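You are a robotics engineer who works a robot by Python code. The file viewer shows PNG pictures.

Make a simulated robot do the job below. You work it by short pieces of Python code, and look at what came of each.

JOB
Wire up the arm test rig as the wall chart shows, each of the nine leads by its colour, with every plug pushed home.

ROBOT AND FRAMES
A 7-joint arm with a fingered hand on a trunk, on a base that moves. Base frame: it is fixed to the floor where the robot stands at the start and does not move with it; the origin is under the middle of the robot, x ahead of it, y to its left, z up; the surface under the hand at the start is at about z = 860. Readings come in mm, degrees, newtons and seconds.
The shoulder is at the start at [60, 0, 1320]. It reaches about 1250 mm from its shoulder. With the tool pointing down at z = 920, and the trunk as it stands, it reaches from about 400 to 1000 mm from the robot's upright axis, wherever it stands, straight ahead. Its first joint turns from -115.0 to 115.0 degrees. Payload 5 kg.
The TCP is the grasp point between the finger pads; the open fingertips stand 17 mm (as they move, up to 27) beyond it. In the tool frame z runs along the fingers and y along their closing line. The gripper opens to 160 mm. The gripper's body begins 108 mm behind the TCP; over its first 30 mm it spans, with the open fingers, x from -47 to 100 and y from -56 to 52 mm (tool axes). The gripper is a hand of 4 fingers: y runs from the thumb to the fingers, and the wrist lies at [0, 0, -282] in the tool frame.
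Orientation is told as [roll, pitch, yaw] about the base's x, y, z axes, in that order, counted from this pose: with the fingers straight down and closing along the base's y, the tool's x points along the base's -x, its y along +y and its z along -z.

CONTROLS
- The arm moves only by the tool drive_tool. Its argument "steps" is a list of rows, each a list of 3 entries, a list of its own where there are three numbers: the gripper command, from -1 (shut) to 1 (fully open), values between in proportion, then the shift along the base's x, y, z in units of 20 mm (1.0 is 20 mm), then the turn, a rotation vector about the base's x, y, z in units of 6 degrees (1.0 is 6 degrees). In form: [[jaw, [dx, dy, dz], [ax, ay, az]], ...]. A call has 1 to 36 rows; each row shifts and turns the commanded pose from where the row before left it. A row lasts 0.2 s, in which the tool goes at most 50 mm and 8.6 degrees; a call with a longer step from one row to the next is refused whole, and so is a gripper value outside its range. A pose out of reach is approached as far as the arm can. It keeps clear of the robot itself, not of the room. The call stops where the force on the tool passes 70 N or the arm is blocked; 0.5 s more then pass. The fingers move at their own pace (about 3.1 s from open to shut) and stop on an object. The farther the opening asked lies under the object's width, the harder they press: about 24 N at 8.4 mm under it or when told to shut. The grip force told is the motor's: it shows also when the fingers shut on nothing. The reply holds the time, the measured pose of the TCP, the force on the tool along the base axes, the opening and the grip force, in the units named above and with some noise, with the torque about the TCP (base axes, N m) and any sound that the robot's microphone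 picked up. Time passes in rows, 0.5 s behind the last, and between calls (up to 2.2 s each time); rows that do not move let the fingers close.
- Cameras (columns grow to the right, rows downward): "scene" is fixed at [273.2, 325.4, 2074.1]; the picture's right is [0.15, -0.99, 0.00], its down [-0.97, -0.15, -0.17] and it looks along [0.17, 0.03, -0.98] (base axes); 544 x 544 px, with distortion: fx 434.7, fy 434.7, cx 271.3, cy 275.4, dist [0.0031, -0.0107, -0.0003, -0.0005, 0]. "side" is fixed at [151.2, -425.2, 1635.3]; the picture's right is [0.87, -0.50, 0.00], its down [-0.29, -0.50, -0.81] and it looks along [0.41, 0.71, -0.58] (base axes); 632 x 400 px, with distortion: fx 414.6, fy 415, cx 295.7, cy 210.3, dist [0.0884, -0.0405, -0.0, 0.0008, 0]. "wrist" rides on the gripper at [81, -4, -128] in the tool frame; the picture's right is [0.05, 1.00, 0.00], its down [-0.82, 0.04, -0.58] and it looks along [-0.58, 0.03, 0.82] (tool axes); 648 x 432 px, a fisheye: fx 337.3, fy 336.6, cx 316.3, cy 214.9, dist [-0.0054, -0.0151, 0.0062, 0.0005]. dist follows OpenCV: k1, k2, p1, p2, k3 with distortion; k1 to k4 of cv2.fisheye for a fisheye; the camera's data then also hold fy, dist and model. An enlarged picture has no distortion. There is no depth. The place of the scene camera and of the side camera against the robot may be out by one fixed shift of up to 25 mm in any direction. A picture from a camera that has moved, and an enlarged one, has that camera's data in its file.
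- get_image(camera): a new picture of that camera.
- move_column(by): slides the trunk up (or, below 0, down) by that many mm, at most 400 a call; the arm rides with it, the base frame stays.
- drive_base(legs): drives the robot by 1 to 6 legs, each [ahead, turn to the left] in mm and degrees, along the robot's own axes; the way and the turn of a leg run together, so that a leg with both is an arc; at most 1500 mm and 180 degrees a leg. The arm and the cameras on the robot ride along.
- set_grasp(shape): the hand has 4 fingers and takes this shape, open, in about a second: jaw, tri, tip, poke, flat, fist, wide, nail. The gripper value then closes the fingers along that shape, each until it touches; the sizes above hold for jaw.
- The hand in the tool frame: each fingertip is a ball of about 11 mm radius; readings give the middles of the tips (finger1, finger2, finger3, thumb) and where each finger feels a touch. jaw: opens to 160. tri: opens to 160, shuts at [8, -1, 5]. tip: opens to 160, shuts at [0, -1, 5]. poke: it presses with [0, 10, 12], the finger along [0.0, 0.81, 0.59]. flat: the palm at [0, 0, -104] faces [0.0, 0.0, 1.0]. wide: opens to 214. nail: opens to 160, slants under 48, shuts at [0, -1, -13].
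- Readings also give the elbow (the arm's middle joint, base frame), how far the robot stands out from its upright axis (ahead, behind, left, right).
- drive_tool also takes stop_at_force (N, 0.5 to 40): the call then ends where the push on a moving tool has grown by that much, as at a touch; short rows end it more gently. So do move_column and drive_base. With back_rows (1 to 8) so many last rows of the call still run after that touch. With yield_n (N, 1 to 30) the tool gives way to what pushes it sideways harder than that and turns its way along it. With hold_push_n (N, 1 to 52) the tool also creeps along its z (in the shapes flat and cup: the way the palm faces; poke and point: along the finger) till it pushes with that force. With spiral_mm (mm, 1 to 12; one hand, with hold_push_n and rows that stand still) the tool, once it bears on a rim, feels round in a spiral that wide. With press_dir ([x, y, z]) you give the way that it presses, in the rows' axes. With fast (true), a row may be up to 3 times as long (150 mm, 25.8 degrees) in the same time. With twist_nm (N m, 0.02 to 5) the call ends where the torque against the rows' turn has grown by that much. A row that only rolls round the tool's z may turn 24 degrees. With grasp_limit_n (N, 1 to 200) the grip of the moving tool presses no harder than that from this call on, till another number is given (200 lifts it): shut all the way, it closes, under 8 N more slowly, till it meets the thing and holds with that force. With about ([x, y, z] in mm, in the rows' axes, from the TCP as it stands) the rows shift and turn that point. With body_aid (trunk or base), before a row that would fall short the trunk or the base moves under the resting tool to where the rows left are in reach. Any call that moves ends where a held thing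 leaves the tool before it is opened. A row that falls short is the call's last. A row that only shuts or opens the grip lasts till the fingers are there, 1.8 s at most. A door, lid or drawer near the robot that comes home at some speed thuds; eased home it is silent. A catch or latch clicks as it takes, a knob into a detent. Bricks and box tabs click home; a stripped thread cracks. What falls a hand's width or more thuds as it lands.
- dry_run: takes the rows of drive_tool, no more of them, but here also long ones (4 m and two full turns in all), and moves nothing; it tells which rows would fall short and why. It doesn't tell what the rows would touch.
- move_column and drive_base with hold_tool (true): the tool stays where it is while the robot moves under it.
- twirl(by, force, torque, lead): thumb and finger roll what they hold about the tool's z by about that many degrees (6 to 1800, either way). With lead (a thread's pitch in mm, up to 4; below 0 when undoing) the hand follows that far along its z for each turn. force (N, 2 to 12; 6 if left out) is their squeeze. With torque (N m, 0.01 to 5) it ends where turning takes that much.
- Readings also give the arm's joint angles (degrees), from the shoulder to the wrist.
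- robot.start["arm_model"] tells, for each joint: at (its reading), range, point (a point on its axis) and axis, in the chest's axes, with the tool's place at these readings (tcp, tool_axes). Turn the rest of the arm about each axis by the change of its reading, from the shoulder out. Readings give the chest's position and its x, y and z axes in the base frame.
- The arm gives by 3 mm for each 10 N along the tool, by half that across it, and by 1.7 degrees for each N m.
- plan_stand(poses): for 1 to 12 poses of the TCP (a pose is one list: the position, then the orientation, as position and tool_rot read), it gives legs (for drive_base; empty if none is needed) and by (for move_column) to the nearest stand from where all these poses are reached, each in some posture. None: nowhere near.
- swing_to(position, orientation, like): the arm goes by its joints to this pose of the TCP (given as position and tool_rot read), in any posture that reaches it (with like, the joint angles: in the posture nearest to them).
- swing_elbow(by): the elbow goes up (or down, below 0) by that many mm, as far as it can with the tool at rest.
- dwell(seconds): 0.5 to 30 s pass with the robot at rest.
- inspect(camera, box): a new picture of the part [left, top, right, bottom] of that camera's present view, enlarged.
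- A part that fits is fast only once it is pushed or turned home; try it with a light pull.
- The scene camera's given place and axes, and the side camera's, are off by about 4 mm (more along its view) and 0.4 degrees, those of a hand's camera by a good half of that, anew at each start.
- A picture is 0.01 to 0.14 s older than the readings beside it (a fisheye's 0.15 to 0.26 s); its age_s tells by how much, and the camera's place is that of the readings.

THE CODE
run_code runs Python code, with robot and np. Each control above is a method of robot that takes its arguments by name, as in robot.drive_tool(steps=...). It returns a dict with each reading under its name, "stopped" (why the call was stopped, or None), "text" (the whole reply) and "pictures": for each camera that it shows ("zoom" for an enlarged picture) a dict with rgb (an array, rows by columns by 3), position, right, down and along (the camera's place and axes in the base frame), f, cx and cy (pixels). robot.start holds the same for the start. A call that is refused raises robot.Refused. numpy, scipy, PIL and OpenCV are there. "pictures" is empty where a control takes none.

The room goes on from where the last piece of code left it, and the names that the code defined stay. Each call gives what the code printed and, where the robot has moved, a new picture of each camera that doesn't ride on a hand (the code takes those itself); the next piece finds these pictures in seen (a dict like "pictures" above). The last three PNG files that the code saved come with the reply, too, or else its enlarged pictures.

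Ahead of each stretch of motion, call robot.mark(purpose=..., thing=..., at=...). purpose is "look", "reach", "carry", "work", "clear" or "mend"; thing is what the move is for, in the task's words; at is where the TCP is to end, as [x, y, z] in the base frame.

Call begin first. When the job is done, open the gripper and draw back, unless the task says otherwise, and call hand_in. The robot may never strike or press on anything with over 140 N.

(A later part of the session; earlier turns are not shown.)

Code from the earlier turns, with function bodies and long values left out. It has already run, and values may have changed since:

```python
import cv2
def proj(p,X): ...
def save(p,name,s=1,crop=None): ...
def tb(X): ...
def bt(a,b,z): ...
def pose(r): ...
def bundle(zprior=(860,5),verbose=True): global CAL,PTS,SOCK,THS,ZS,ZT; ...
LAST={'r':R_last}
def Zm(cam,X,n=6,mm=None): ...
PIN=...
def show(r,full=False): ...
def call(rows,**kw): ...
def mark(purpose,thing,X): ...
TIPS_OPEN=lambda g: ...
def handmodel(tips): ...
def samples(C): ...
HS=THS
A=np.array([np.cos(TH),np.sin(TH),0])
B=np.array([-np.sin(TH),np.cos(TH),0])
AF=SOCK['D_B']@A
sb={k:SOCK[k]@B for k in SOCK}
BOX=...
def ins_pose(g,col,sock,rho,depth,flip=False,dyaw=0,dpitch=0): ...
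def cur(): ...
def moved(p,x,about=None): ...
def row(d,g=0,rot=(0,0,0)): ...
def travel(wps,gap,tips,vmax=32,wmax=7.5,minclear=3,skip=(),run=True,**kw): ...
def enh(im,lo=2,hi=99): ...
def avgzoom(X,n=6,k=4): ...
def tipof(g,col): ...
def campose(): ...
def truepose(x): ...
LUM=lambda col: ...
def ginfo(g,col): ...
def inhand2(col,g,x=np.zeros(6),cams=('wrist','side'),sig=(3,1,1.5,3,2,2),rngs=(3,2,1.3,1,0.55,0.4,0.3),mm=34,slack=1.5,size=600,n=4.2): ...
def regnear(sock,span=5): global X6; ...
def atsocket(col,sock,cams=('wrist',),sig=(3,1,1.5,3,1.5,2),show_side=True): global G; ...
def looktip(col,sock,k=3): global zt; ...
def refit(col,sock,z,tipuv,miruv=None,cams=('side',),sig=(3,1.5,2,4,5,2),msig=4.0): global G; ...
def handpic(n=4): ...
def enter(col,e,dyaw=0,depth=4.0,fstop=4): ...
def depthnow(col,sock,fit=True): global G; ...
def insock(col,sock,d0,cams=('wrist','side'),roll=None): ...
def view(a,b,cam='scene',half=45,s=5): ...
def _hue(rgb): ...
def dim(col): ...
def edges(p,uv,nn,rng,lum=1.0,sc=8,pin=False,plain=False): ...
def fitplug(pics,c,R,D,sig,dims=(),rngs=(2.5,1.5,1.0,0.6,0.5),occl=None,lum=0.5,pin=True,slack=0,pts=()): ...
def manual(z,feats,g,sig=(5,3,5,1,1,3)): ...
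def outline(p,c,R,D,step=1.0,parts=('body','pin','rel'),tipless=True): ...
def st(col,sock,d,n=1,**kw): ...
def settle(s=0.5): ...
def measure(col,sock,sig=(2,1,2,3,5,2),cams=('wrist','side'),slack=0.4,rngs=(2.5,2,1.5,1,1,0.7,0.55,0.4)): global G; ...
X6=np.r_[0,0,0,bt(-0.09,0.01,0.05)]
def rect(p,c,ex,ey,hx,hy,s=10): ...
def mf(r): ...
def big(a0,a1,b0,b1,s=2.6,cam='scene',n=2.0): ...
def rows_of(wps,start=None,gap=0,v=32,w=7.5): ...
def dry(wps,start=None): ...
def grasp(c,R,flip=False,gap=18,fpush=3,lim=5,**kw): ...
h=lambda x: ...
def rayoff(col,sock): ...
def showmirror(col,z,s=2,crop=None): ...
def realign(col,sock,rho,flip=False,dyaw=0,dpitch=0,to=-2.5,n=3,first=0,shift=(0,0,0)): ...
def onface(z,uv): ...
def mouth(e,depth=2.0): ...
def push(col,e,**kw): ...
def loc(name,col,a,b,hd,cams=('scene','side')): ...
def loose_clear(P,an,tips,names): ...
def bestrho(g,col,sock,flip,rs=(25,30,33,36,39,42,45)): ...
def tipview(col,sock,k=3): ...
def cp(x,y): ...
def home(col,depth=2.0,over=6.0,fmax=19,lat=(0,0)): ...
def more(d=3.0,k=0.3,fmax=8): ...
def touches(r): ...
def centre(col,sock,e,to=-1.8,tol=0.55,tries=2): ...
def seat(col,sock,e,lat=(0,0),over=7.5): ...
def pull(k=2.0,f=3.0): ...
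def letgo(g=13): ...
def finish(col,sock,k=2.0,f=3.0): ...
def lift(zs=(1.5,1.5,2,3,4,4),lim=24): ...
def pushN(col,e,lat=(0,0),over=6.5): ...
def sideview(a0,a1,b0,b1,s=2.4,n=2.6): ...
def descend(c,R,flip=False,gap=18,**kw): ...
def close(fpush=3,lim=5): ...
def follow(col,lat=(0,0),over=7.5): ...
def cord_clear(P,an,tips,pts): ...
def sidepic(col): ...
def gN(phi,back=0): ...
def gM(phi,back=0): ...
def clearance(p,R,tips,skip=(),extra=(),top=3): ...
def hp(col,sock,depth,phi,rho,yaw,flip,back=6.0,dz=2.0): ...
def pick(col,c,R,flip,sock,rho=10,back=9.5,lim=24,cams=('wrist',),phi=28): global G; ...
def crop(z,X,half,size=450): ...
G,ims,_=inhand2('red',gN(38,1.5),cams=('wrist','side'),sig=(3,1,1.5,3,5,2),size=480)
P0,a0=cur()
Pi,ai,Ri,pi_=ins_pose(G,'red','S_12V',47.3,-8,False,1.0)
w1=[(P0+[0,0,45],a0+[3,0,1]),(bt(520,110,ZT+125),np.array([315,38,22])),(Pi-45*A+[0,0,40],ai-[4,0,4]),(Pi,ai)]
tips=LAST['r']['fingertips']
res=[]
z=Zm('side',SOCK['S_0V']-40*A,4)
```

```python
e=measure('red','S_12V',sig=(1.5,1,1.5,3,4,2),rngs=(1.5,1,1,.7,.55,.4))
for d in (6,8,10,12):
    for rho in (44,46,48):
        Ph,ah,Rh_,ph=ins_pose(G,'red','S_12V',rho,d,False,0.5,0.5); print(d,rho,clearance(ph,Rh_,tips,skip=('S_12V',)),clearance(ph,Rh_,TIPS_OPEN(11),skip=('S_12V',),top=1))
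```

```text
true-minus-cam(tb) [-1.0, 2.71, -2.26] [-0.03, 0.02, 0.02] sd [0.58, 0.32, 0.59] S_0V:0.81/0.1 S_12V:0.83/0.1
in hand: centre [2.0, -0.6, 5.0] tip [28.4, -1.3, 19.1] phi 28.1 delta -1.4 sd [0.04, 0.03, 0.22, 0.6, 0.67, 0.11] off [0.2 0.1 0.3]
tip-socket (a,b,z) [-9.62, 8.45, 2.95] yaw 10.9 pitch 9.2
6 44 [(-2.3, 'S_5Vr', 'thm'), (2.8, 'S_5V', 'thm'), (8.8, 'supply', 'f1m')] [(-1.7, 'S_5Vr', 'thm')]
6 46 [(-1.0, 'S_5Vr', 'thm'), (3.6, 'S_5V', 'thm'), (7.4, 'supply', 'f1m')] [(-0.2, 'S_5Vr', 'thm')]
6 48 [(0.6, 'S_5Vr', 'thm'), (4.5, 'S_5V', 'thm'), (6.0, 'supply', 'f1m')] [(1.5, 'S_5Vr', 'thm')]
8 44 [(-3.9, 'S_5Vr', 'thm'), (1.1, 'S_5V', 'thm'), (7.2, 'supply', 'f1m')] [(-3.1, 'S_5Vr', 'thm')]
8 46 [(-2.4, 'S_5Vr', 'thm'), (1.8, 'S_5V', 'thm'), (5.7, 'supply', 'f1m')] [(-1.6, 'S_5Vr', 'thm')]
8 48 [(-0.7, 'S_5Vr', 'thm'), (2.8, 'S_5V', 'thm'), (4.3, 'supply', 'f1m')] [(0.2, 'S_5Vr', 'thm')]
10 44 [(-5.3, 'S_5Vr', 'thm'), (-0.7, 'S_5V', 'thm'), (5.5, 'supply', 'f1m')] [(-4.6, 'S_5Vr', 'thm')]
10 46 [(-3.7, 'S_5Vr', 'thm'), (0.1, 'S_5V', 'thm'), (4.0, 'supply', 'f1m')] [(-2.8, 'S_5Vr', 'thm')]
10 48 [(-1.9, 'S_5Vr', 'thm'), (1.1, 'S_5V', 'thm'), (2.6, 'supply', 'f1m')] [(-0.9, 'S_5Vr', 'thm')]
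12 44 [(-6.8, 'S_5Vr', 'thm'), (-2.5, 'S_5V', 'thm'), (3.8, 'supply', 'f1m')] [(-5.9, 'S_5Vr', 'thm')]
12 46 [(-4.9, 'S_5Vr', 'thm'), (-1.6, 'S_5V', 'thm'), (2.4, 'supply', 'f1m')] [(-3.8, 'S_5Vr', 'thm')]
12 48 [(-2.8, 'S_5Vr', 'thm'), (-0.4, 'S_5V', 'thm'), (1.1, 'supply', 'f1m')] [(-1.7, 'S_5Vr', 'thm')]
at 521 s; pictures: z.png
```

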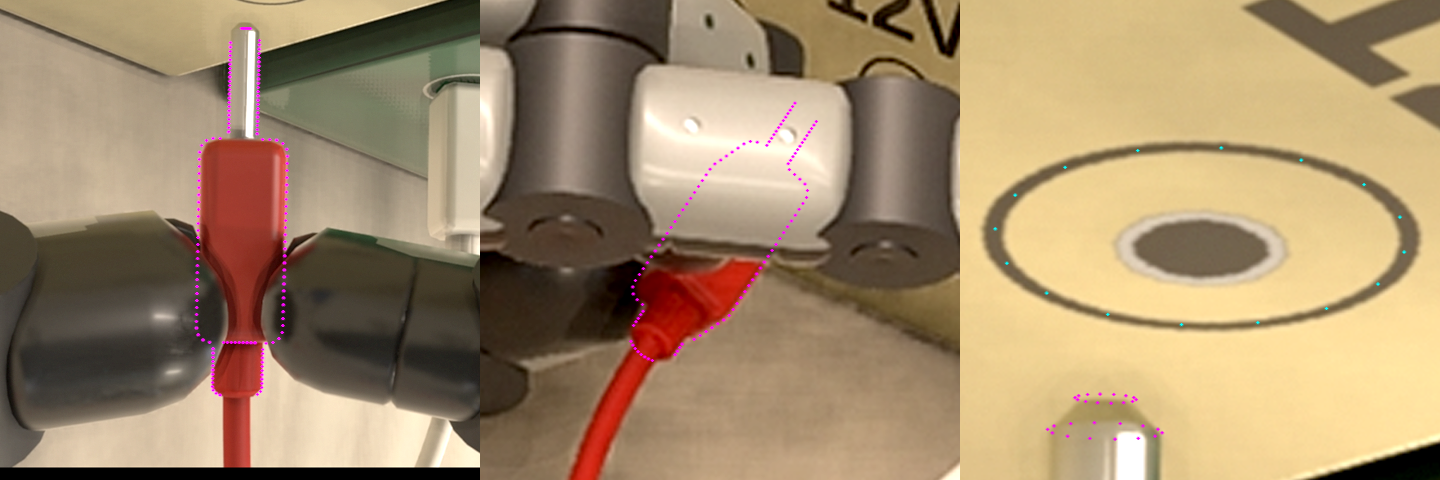

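```python
def capover(z,tips,names,pr=None,k=1.6,col=(0,255,255)):
    p,R=campose() if pr is None else pr; im=cv2.resize(enh(z['rgb']),None,fx=k,fy=k,interpolation=cv2.INTER_CUBIC); m=np.zeros(im.shape[:2],np.uint8)
    for nm,a,b,r in handmodel(tips):
        if nm not in names: continue
        m[:]=0
        for t in np.linspace(0,1,15):
            X=p+R@(a+(b-a)*t); d=X-z['position']; n=d/np.linalg.norm(d); e1=np.cross(n,[0,0,1.]); e1/=np.linalg.norm(e1); e2=np.cross(n,e1); th=np.linspace(0,2*np.pi,24)
            q=(proj(z,X+r*(np.outer(np.cos(th),e1)+np.outer(np.sin(th),e2)))+.5)*k-.5; cv2.fillPoly(m,[q.round().astype(np.int32)],1)
        cs,_=cv2.findContours(m,cv2.RETR_EXTERNAL,cv2.CHAIN_APPROX_NONE); cv2.drawContours(im,cs,-1,col,1)
    return im
p,R=campose(); z=Zm('wrist',p+R@np.array([0,-45,-25.]),2.5); save(capover(z,tips,('thd','thm','thp','f2d')),'z.png')
z=Zm('side',p+R@np.array([0,0,-25.]),6); save(capover(z,tips,('thd','thm','thp','f1m','f1d','f1p'),pr=truepose(X6),k=2),'s.png')
```

```text
at 521 s; pictures: z.png, s.png
```

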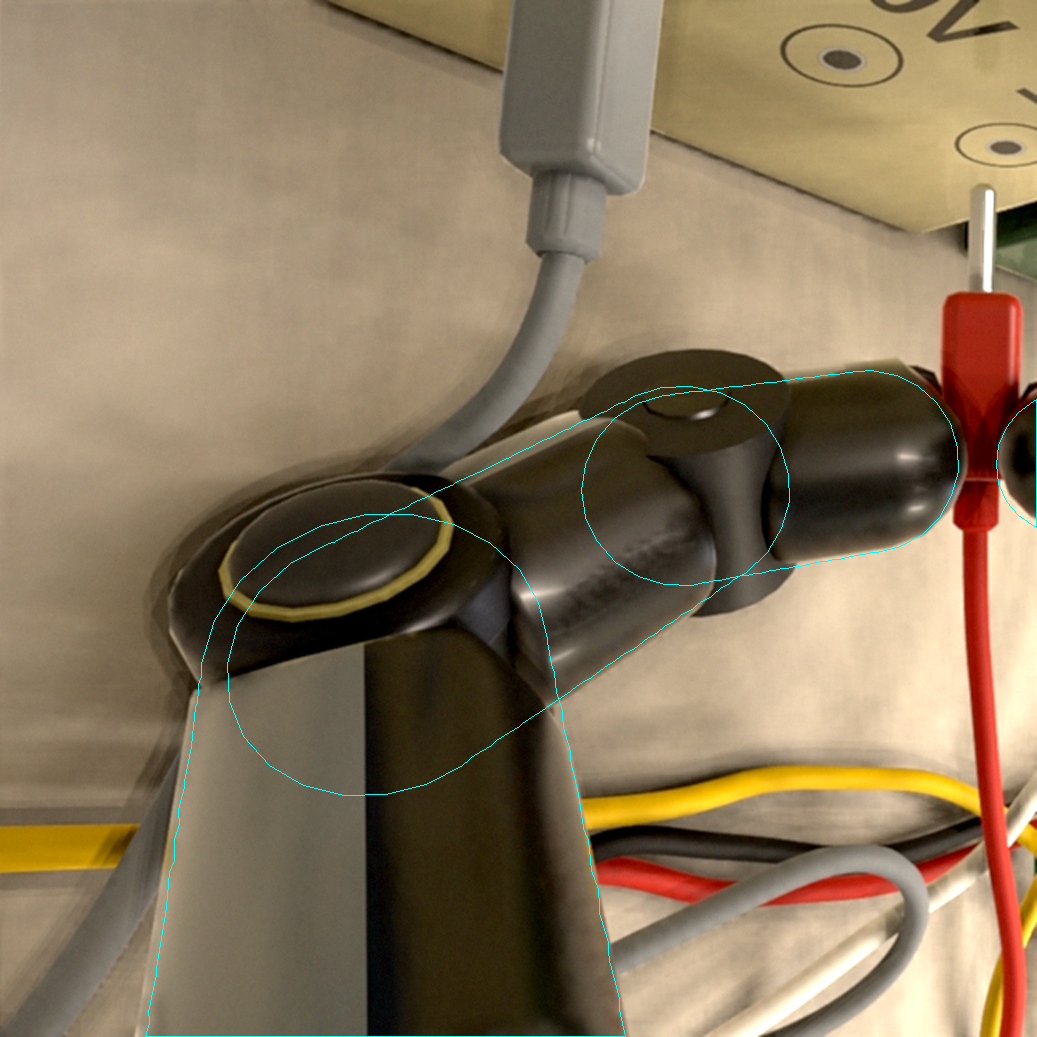

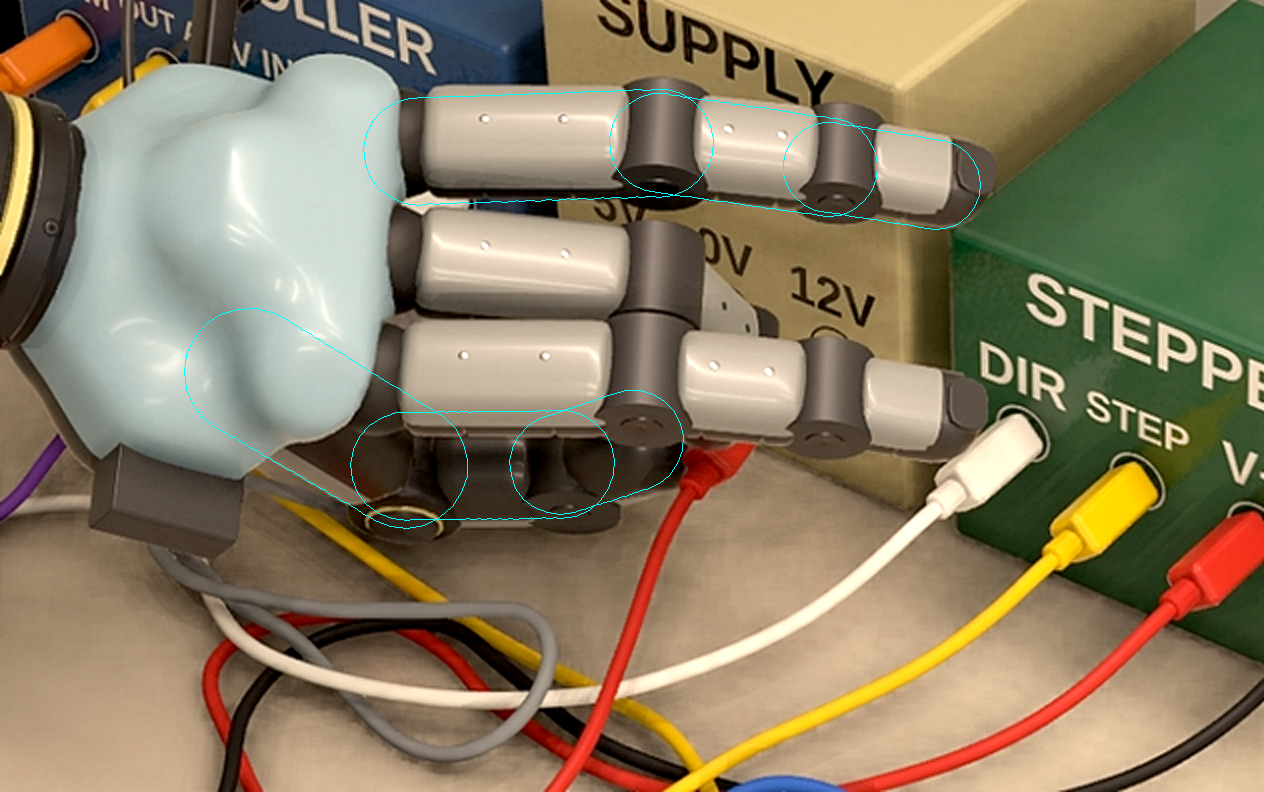

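```python
def thumbat(p,R,tips,b):
    P,rr,n=samples(handmodel(tips)); W=p+P@R.T; X=np.stack([W@A,W@B,W[:,2]],-1); m=np.isin(n,['thd','thm','thp']); X=X[m]; d=np.linalg.norm(X-[AF-36.3,b,ZS],axis=1); i=d.argmin(); return np.round(X[i]-[AF-36.3,b,ZS],1).tolist()
for rho in (10,15,31,33,35,38):
    for dy,dp in (((0,0),(2,1.5),(3,2.5),(4,3)) if rho>25 else ((-4,1),(-6,1.5))):
        Ph,ah,Rh_,ph=ins_pose(G,'red','S_12V',rho,6,False,dy,dp); print(rho,dy,dp,np.round(ah-[HS,0,0],1),clearance(ph,Rh_,tips,skip=('S_12V',)),thumbat(ph,Rh_,tips,233))
print(BOX,sb)
```

```text
10 -4 1 [-5.6 29.4 10. ] [(-2.0, 'driver', 'f1d'), (7.3, 'S_5V', 'thm'), (9.3, 'S_5Vr', 'thm')] [-1.5, -15.3, 21.5]
10 -6 1.5 [-7.7 29.9 10. ] [(1.4, 'driver', 'f1d'), (5.5, 'S_5V', 'thm'), (8.0, 'S_5Vr', 'thm')] [0.2, -13.8, 21.0]
15 -4 1 [-5.7 29.5 15. ] [(-2.1, 'driver', 'f1d'), (3.6, 'S_5V', 'thm'), (4.7, 'S_5Vr', 'thm')] [-1.3, -13.6, 17.1]
15 -6 1.5 [-7.8 30.  15. ] [(1.3, 'driver', 'f1d'), (1.6, 'S_5V', 'thm'), (3.4, 'S_5Vr', 'thm')] [0.5, -12.1, 16.6]
31 0 0 [-1.6 28.9 31. ] [(-4.4, 'S_5Vr', 'thm'), (-1.9, 'driver', 'f1d'), (0.9, 'S_5V', 'thm')] [-8.6, -4.4, 6.2]
31 2 1.5 [-0.5 30.7 31. ] [(-2.2, 'driver', 'f1d'), (-2.0, 'S_5Vr', 'thm'), (3.3, 'S_5V', 'thm')] [-10.9, -6.2, 4.8]
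31 3 2.5 [-0.1 31.8 31. ] [(-2.3, 'driver', 'f1d'), (-0.8, 'S_5Vr', 'thm'), (4.5, 'S_5V', 'thm')] [-12.1, -7.2, 3.8]
31 4 3 [ 0.6 32.4 31. ] [(-2.4, 'driver', 'f1d'), (0.5, 'S_5Vr', 'thm'), (5.7, 'S_5V', 'thm')] [-13.2, -8.1, 3.4]
33 0 0 [-1.6 29.  33. ] [(-5.0, 'S_5Vr', 'thm'), (0.6, 'driver', 'f1d'), (0.7, 'S_5V', 'thm')] [-8.6, -4.2, 4.0]
33 2 1.5 [-0.6 30.8 33. ] [(-2.5, 'S_5Vr', 'thm'), (0.4, 'driver', 'f1d'), (3.2, 'S_5V', 'thm')] [-10.9, -6.1, 2.6]
33 3 2.5 [-0.3 32.  33. ] [(-1.2, 'S_5Vr', 'thm'), (0.2, 'driver', 'f1d'), (4.4, 'S_5V', 'thm')] [-12.0, -7.0, 1.6]
33 4 3 [ 0.4 32.6 33. ] [(0.1, 'S_5Vr', 'thm'), (0.2, 'driver', 'f1d'), (5.6, 'S_5V', 'thm')] [-13.1, -8.0, 1.1]
35 0 0 [-1.7 29.1 35. ] [(-5.3, 'S_5Vr', 'thm'), (0.7, 'S_5V', 'thm'), (3.1, 'driver', 'f1d')] [-8.6, -4.1, 1.7]
35 2 1.5 [-0.7 30.9 35. ] [(-2.6, 'S_5Vr', 'thm'), (2.9, 'driver', 'f1d'), (3.2, 'S_5V', 'thm')] [-10.8, -6.0, 0.3]
35 3 2.5 [-0.4 32.1 35. ] [(-1.3, 'S_5Vr', 'thm'), (2.7, 'driver', 'f1d'), (4.4, 'S_5V', 'thm')] [-11.9, -6.9, -0.6]
35 4 3 [ 0.2 32.7 35. ] [(0.1, 'S_5Vr', 'thm'), (2.7, 'driver', 'f1d'), (5.6, 'S_5V', 'thm')] [-12.9, -7.8, -1.1]
38 0 0 [-1.7 29.2 38. ] [(-5.1, 'S_5Vr', 'thm'), (1.0, 'S_5V', 'thm'), (6.7, 'driver', 'f1d')] [-8.6, -4.1, -1.6]
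38 2 1.5 [-0.9 31.1 38. ] [(-2.3, 'S_5Vr', 'thm'), (3.4, 'S_5V', 'thm'), (6.5, 'driver', 'f1d')] [-10.7, -6.0, -3.0]
38 3 2.5 [-0.7 32.4 38. ] [(-1.0, 'S_5Vr', 'thm'), (4.6, 'S_5V', 'thm'), (6.4, 'driver', 'f1d')] [-13.2, -3.7, -3.4]
38 4 3 [-0.1 33.  38. ] [(0.4, 'S_5Vr', 'thm'), (5.8, 'S_5V', 'thm'), (6.3, 'driver', 'f1d')] [-14.3, -4.7, -3.9]
{'grip': (np.float64(462.9463256215223), np.float64(540.9463256215222), 41.5), 'ctrl': (np.float64(268.94632562152225), np.float64(448.9463256215223), 52.5), 'supply': (np.float64(142.94632562152228), np.float64(254.94632562152222), 86), 'driver': (np.float64(-85.05367437847778), np.float64(128.94632562152228), 52), 'motor': (np.float64(-177.0536743784777), np.float64(-99.05367437847772), 40.5)} {'G_FORCE': np.float64(518.9463256215222), 'G_SERVO': np.float64(484.9463256215223), 'C_PWM': np.float64(426.9463256215223), 'C_OUTA': np.float64(392.94632562152225), 'C_5VIN': np.float64(358.9463256215222), 'C_ADC': np.float64(324.9463256215223), 'C_OUTB': np.float64(290.94632562152225), 'S_5V': np.float64(232.94632562152222), 'S_0V': np.float64(198.94632562152228), 'S_12V': np.float64(164.94632562152228), 'D_DIR': np.float64(106.94632562152228), 'D_STEP': np.float64(72.94632562152223), 'D_VP': np.float64(38.9463256215223), 'D_GND': np.float64(4.946325621522255), 'D_A': np.float64(-29.053674378477677), 'D_B': np.float64(-63.05367437847777), 'M_B': np.float64(-121.05367437847772), 'M_A': np.float64(-155.0536743784777)}
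at 521 s; pictures: none, as the robot has not moved
```

```python
P1,an1,R1,p1=ins_pose(G,'red','S_12V',10,-5.5,False,-3.5,1.0); an1[0]+=360
pt,Rt=truepose(X6); p,R=campose(); P1c=P1-X6[:3]*0.5
print(tb(P1),an1)
mark('work','red plug into supply 12V',ins_pose(G,'red','S_12V',10,7,False,-3.5,1.0)[0])
P0,a0=cur()
w=[((P0+P1c)/2-3*A+[0,0,1],(a0+an1)/2),(P1c,an1)]
r=travel(w,0,tips,skip=('S_12V',),wmax=6.5)
settle(); show(LAST['r'])
e=measure('red','S_12V',sig=(1.5,1,1.5,3,4,2),rngs=(1.5,1,1,.7,.55,.4)); print(LAST['r']['fingertips'])
```

```text
[704.7 171.  914.4] [380.2  29.4  10. ]
rows 9 clear [(8.2, 'driver', 'f1d', 8), (8.7, 'driver', 'f1d', 7)]
t 523.5 pinch(tb) [705.8 170.1 914.9] ang [355.3  29.4  10.8] F(tb) [-5.3 -0.3 -3.8] gap 1.5 grip 24.1 stop None
    touch: [-, [-2.9, 5.2, -2.2], -, [-1.1, -7.0, -2.0]]
    joints allow a turn about the tool's z of: [360.0, -100.0]
   rows 9 err [ 0.6  0.5 -0.6] [0.4 0.  0.8] q [-46.1, 53.6, 5.4, 112.8, -108.4, 27.8, -139.9]
t 524.3 pinch(tb) [705.8 169.6 915.8] ang [355.3  29.5  10.5] F(tb) [-5.4 -1.4 -2.7] gap 1.5 grip 23.7 stop None
    mean force: [-4.79, -2.59, -2.92]
    touch: [-, [-2.2, 4.6, -1.5], -, [-2.2, -6.4, -1.4]]
true-minus-cam(tb) [-0.33, 2.06, -0.31] [-0.02, 0.0, 0.13] sd [0.16, 0.11, 0.6] S_0V:0.78/0.3 S_12V:0.80/0.2
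in hand: centre [1.3, -0.7, 6.1] tip [27.9, -0.9, 19.9] phi 27.3 delta -0.5 sd [0.03, 0.04, 0.26, 0.83, 0.98, 0.11] off [0. 0. 0.]
tip-socket (a,b,z) [-3.28, 0.27, -0.49] yaw -3.8 pitch 2.0
[[29.4, 94.7, 4.1], [-0.4, 12.0, -11.1], [-30.2, 95.3, 4.3], [0.0, -15.9, -12.5]]
at 524 s; pictures: scene, side, z.png
```

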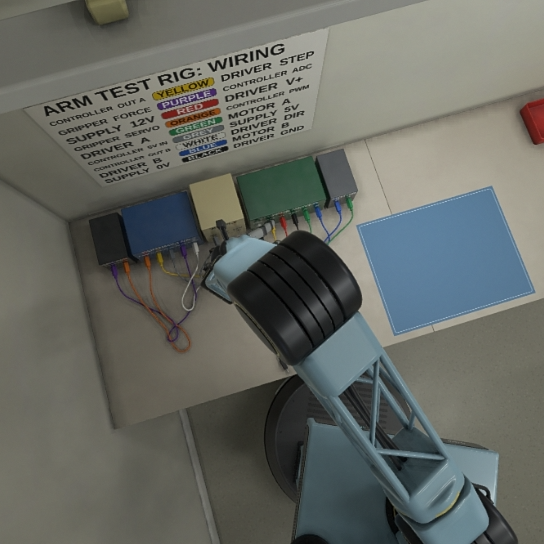

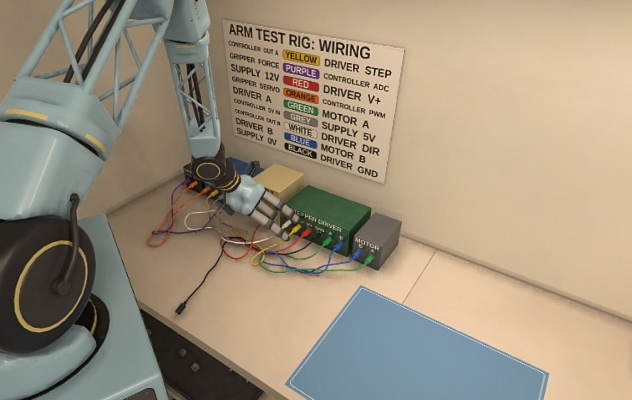

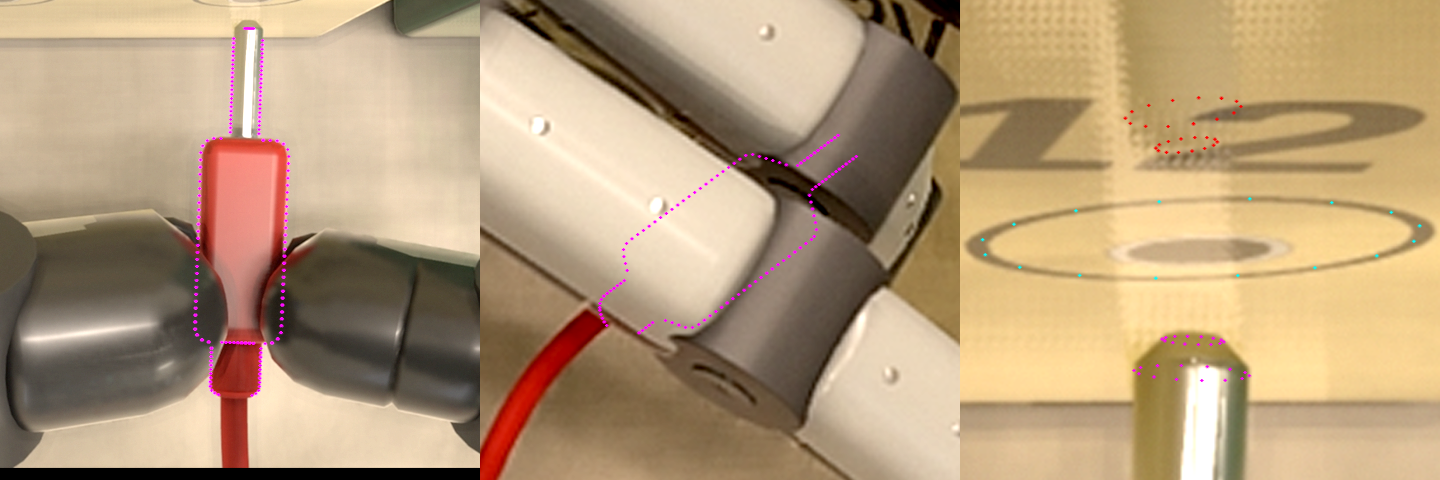

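```python
print(LAST['r']['text'])
r=LAST['r']; p,R=pose(r)
z=Zm('side',SOCK['S_12V']-40*A+[0,0,30],3.5); save(enh(z['rgb']),'s.png',2)
save(enh(robot.get_image(camera='wrist')['pictures']['wrist']['rgb']),'z.png',2)
print(clearance(*truepose(X6),r['fingertips'],skip=('S_12V',),top=6))
```

```text
time: 524.3
position: [573.0, 453.8, 904.9]
tool_rot: [12.0, 29.0, -153.5]
contact_force: [-4.3, -3.6, -2.7]
mean force: [-4.79, -2.59, -2.92]
wrist_torque: [-0.11, -0.16, 0.25]
finger_gap: 1.5
grip_force: 23.7
shape: nail
fingertips: [[29.4, 94.7, 4.1], [-0.4, 12.0, -11.1], [-30.2, 95.3, 4.3], [0.0, -15.9, -12.5]]
touch: [-, [-2.2, 4.6, -1.5], -, [-2.2, -6.4, -1.4]]
joint angles: [-46.0, 53.5, 5.5, 112.8, -108.5, 27.7, -139.8]
elbow: [354.9, 309.9, 1579.8]
trunk travel left (down, up): [-675.0, 315.0]
robot x, y, heading: [1.9, 1.5, 0.3]
stands out: [649.0, 310.0, 536.0, 350.0]
chest position: [1.1, 0.2, 1319.2]
chest axes: [[1.0, 0.0, 0.0], [0.0, 1.0, -0.0003], [0.0, 0.0003, 1.0]]
[(6.8, 'driver', 'f1d'), (10.4, 'S_5Vr', 'thm'), (11.4, 'S_5V', 'thm'), (13.5, 'D_STEP', 'f1d'), (17.2, 'D_STEPr', 'f1d'), (27.1, 'D_DIR', 'f1d')]
at 524 s; pictures: s.png, z.png
```

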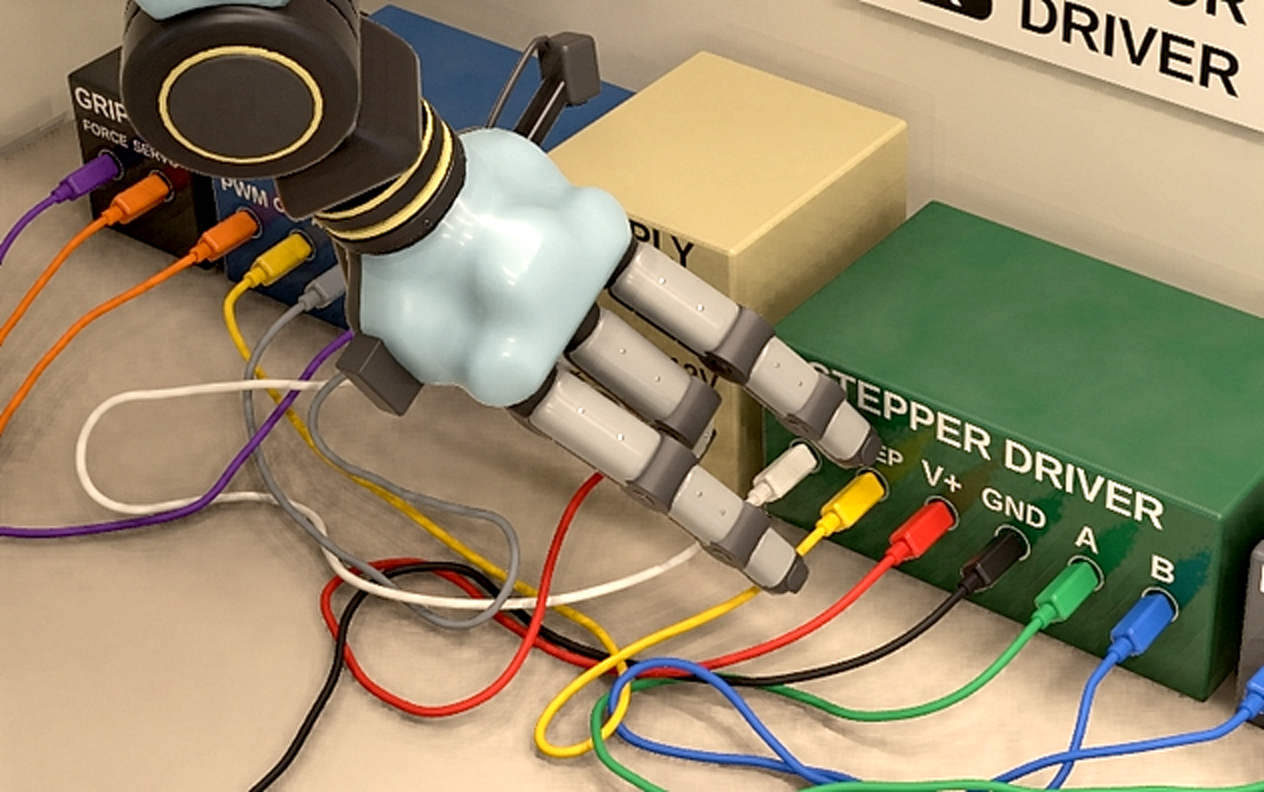

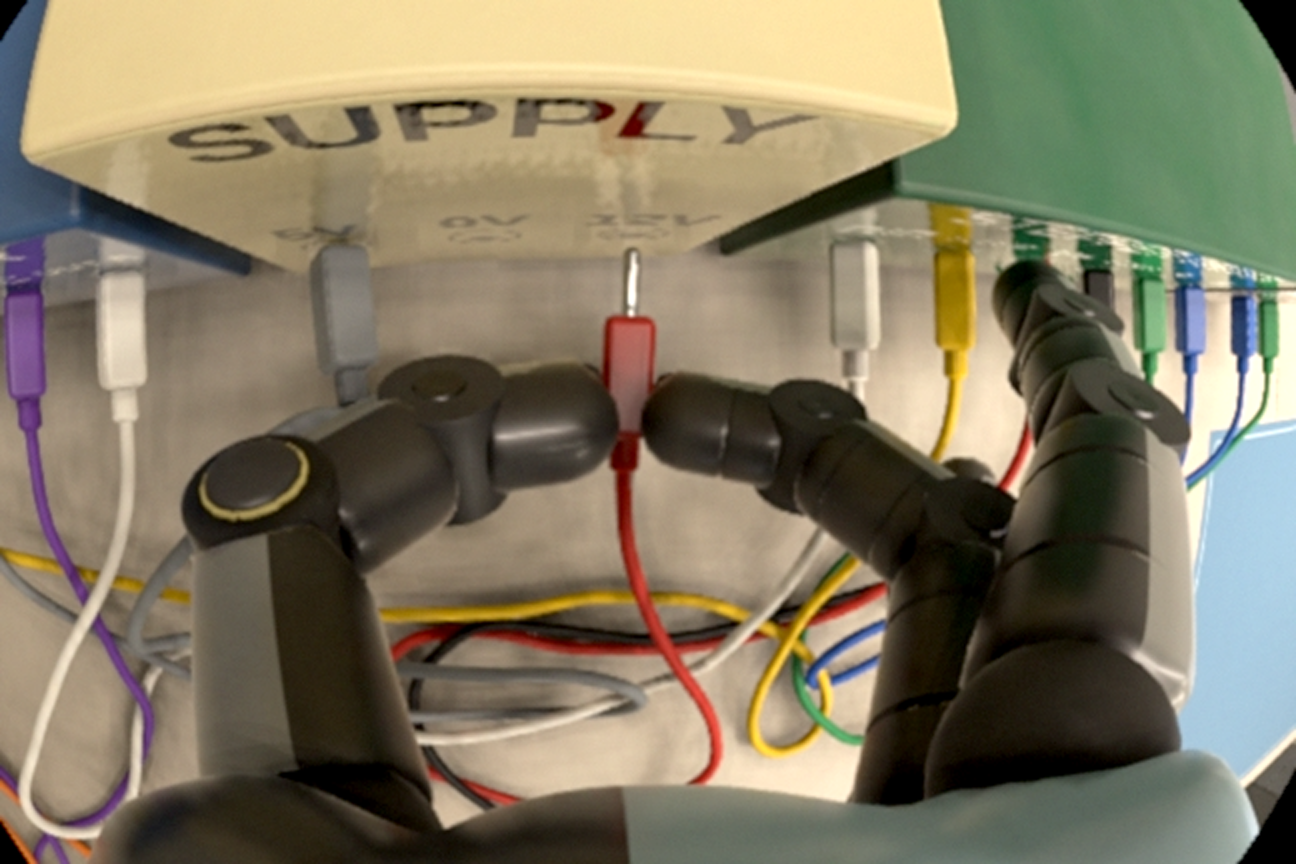

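```python
z=avgzoom(SOCK['S_5V']-38*A+bt(0,8,0),4,3); im=enh(z['rgb']); im=(255*(im/255.)**0.7).astype(np.uint8); save(im,'z.png',1.6)
z=Zm('scene',SOCK['S_5V']-50*A,6); save(enh(z['rgb']),'s.png',1.6)
```

```text
at 524 s; pictures: z.png, s.png
```

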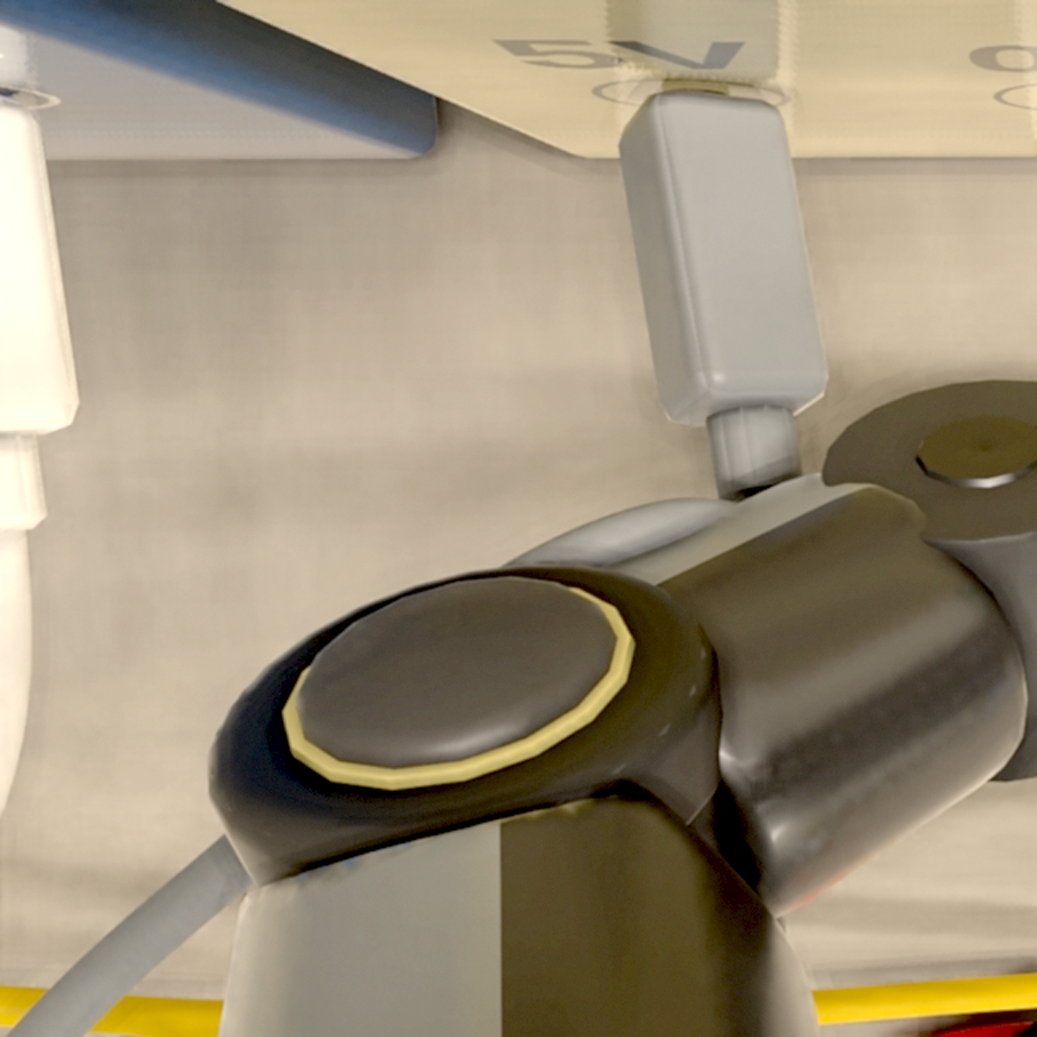

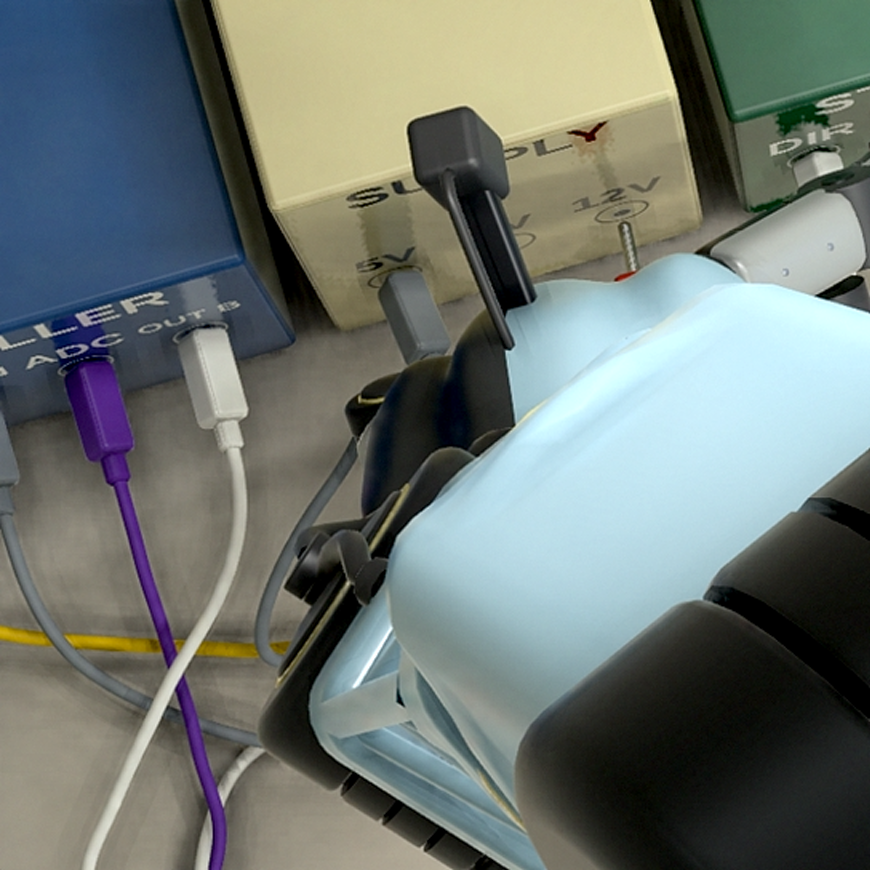

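```python
mark('mend','grey cord caught on the thumb',cur()[0]-14*A)
r=call([row((-3,0,0)),row((-4,0,0)),row((-4,0,0)),row((-3,0,0))]+[row((0,0,0))]*3); show(r); print(mf(r))
z=avgzoom(SOCK['S_5V']-38*A+bt(0,8,0),4,3); im=enh(z['rgb']); im=(255*(im/255.)**0.7).astype(np.uint8); save(im,'z.png',1.4)
```

```text
t 525.7 pinch(tb) [693.7 169.8 915.9] ang [354.8  29.4  10.3] F(tb) [ 0.2 -0.4  0.1] gap 1.9 grip 10.9 stop None
    mean force: [0.0, 0.2, 0.04]
    touch: [-, [-2.5, 4.4, -1.5], -, [-2.1, -6.2, -2.0]]
    joints allow a turn about the tool's z of: [350.0, -100.0]
[0.1 0.2 0. ]
at 526 s; pictures: scene, side, z.png
```

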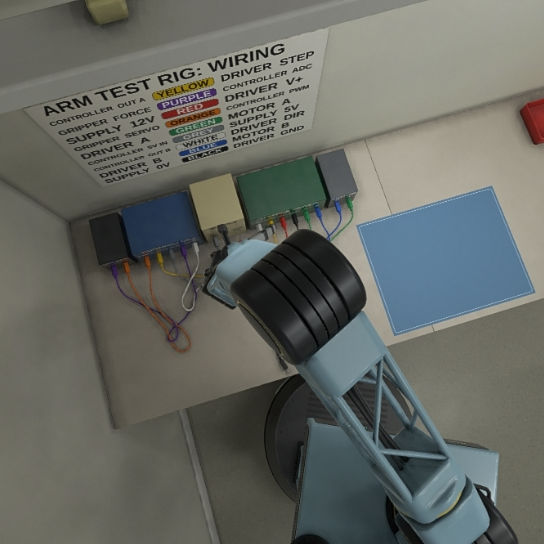

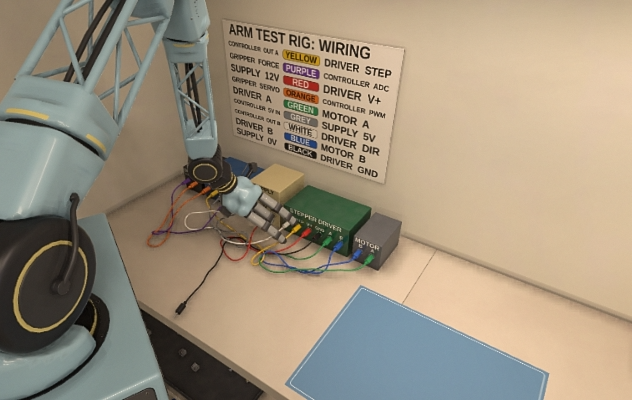

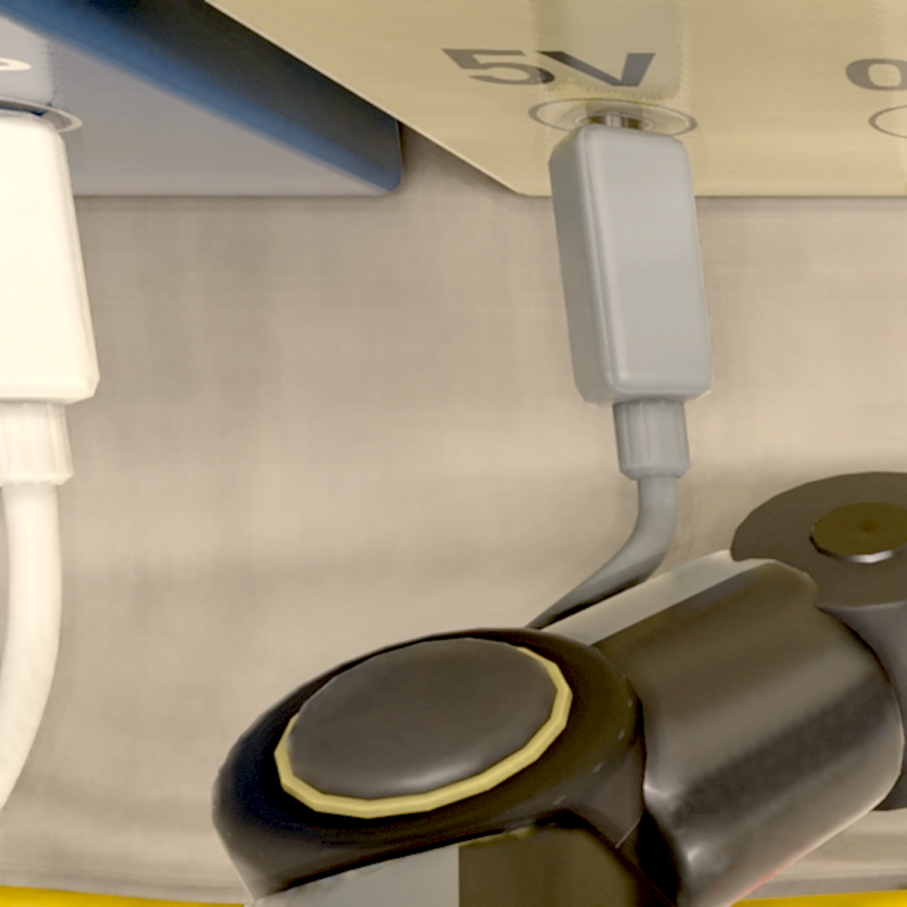

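```python
ks,pics=regnear('S_12V',4)
cg,Rg,ims=insock('grey','S_5V',7.5,cams=('wrist',),roll=-37)
zw=moved(avgzoom(SOCK['S_5V']-46*A+bt(0,5,0)-X6[:3],6,3),X6,campose()[0]); im=enh(zw['rgb']); im=(255*(im/255.)**0.7).astype(np.uint8); save(im,'z.png',1.5)
zs=Zm('scene',SOCK['S_5V']-50*A,6); u,v=proj(zs,SOCK['S_5V']-45*A); 
save(np.hstack([crop(zs,SOCK['S_5V']-45*A,90,600),cv2.resize(enh(ims[0]),(600,600))]),'s.png')
print(thumbat(*truepose(X6),LAST['r']['fingertips'],233))
```

```text
true-minus-cam(tb) [0.04, 2.97, -1.65] [-0.02, 0.02, 0.12] sd [0.18, 0.14, 0.57] S_0V:0.85/0.2 S_12V:0.87/0.2
S_5V depth 8.3 of 10 yaw 1.3 pitch -0.9 roll -62.0 sd 0.07
[-19.6, -22.6, 14.8]
at 526 s; pictures: z.png, s.png
```

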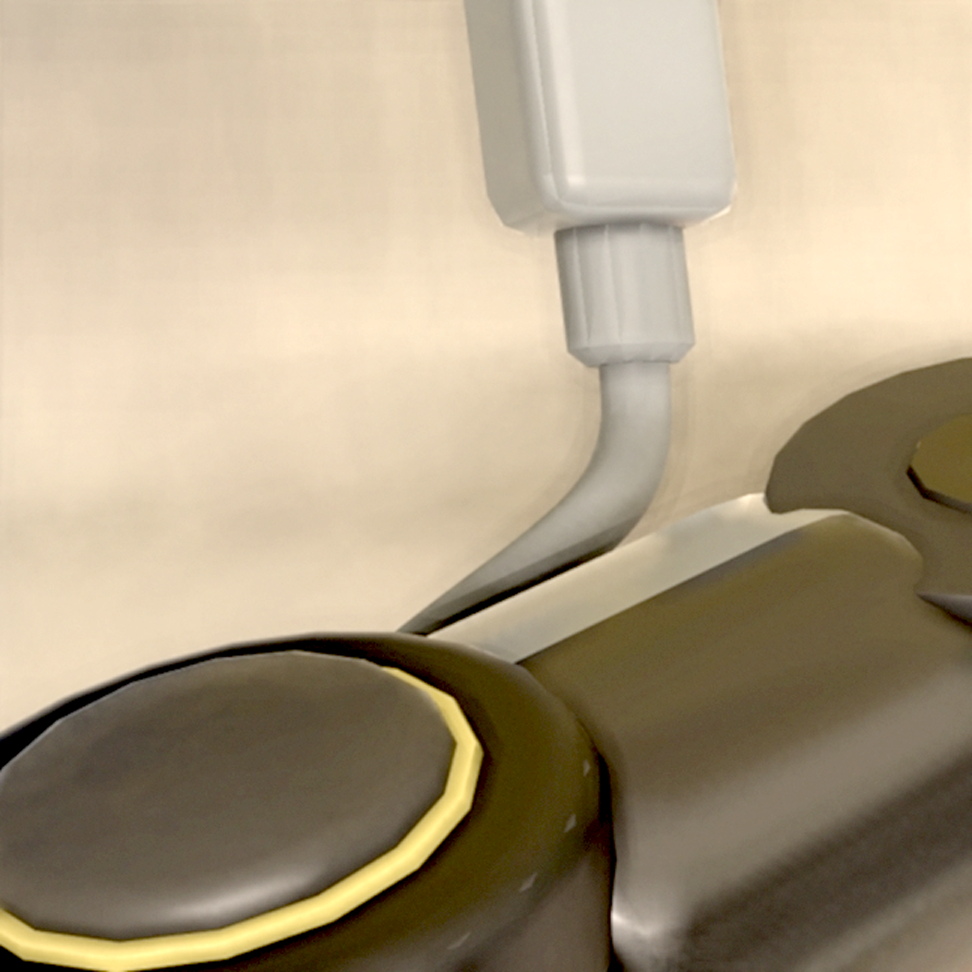

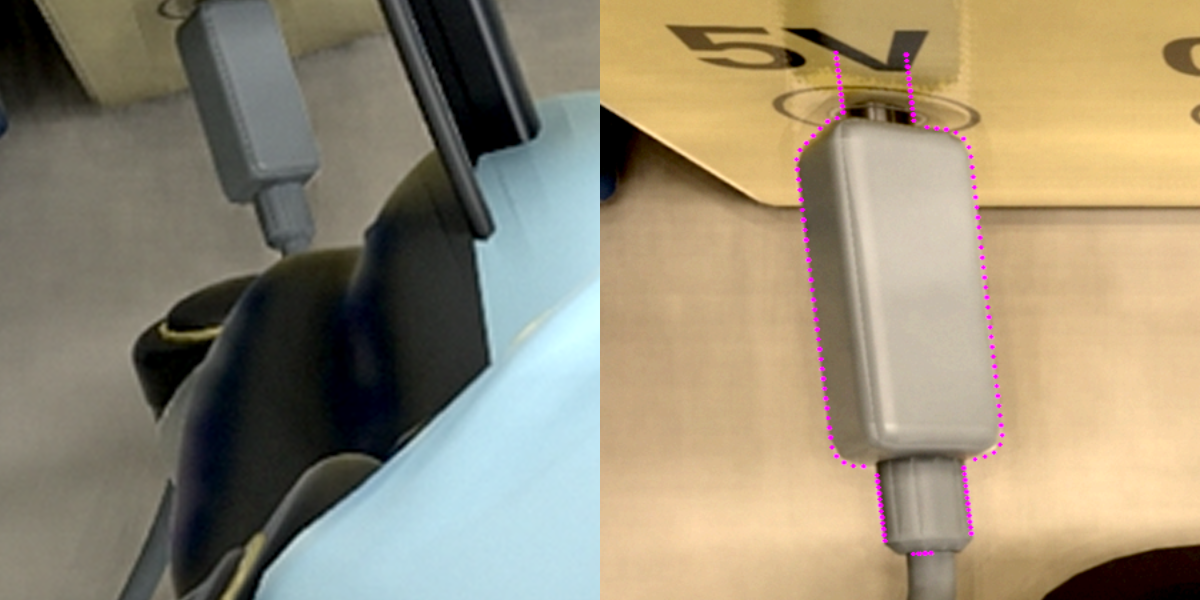

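```python
for col,k,d in (('white','C_OUTB',PIN['white'][0]),('white','D_DIR',PIN['white'][0])):
    insock(col,k,d,cams=('wrist',),roll=0)
r=call([row((-3,0,0)),row((-4,0,1)),row((-3,0,3)),row((0,0,4))]+[row((0,0,0))]*3); show(r); print(mf(r))
z=avgzoom(SOCK['S_5V']-48*A+bt(0,8,0),4,3); im=enh(z['rgb']); im=(255*(im/255.)**0.7).astype(np.uint8); save(im,'z.png',1.2)
```

```text
C_OUTB depth 14.2 of 14 yaw -1.4 pitch 1.7 roll 23.0 sd 0.06
D_DIR depth 13.8 of 14 yaw -0.1 pitch 0.1 roll -20.6 sd 0.08
t 527.2 pinch(tb) [682.7 169.3 924.5] ang [354.9  29.4  10.3] F(tb) [0.5 0.4 0.2] gap 1.9 grip 10.8 stop None
    mean force: [-0.12, -0.15, -0.31]
    touch: [-, [-3.1, 4.4, -2.3], -, [-1.2, -7.3, -2.6]]
    joints allow a turn about the tool's z of: [350.0, -100.0]
[-0.2 -0.1 -0.3]
at 527 s; pictures: scene, side, z.png
```

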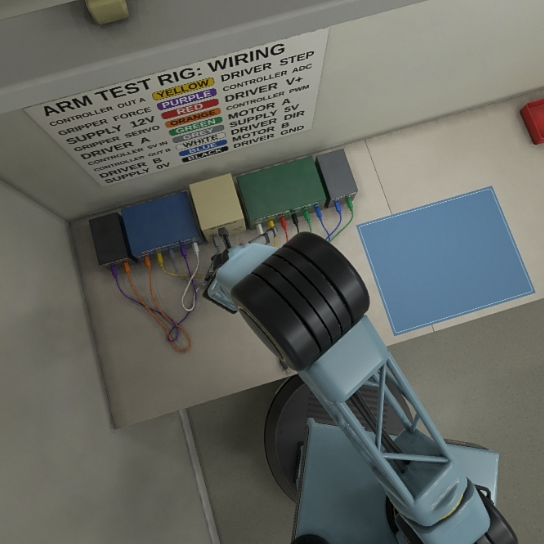

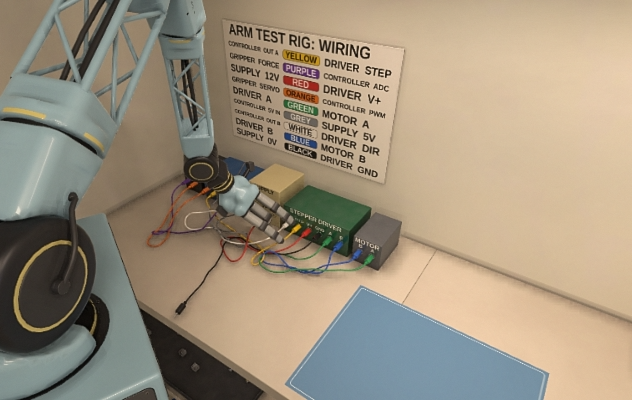

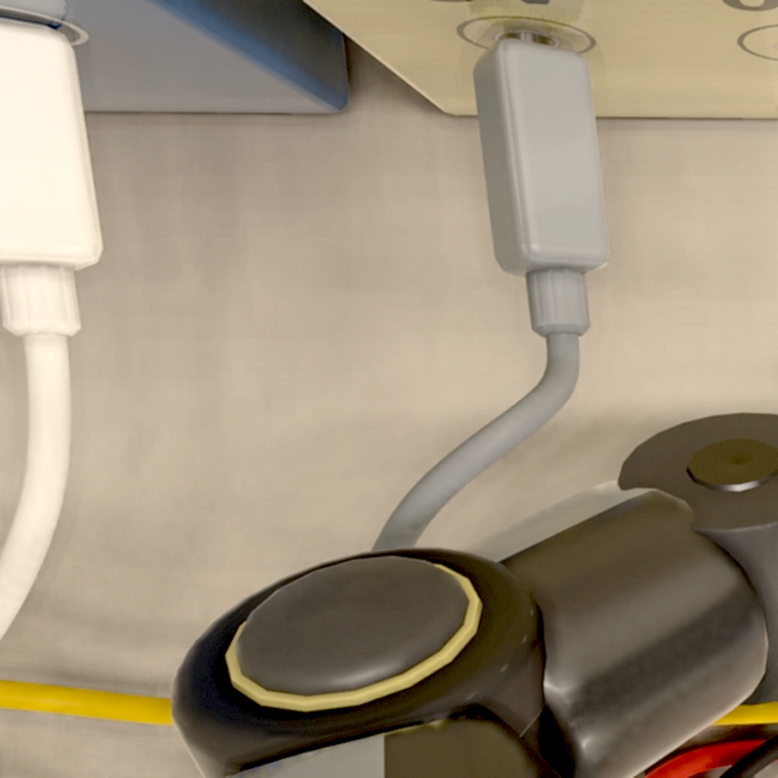

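```python
ks,pics=regnear('S_12V',4)
zw2=moved(avgzoom(SOCK['S_5V']-52*A+bt(0,12,5)-X6[:3],6,3),X6,campose()[0]); im=enh(zw2['rgb']); im=(255*(im/255.)**0.7).astype(np.uint8); save(im,'z.png',1.5)
zs=Zm('scene',SOCK['S_5V']-50*A,6); zd=Zm('side',SOCK['S_5V']-50*A,6)
save(np.hstack([crop(zs,SOCK['S_5V']-55*A,110,600),crop(zd,SOCK['S_5V']-55*A,130,600)]),'s.png')
print(zw2['f'],tb(zw2['position']),tb(zw['position']),zw2['rgb'].shape, thumbat(*truepose(X6),LAST['r']['fingertips'],233))
```

```text
true-minus-cam(tb) [-0.02, 3.83, 0.2] [0.01, -0.0, 0.03] sd [0.22, 0.18, 0.6] S_0V:0.85/0.1 S_12V:0.85/0.0
1451.9 [ 701.1  198.6 1060.6] [ 711.6  198.5 1053.1] (648, 648, 3) [-30.3, -22.4, 22.3]
at 527 s; pictures: z.png, s.png
```

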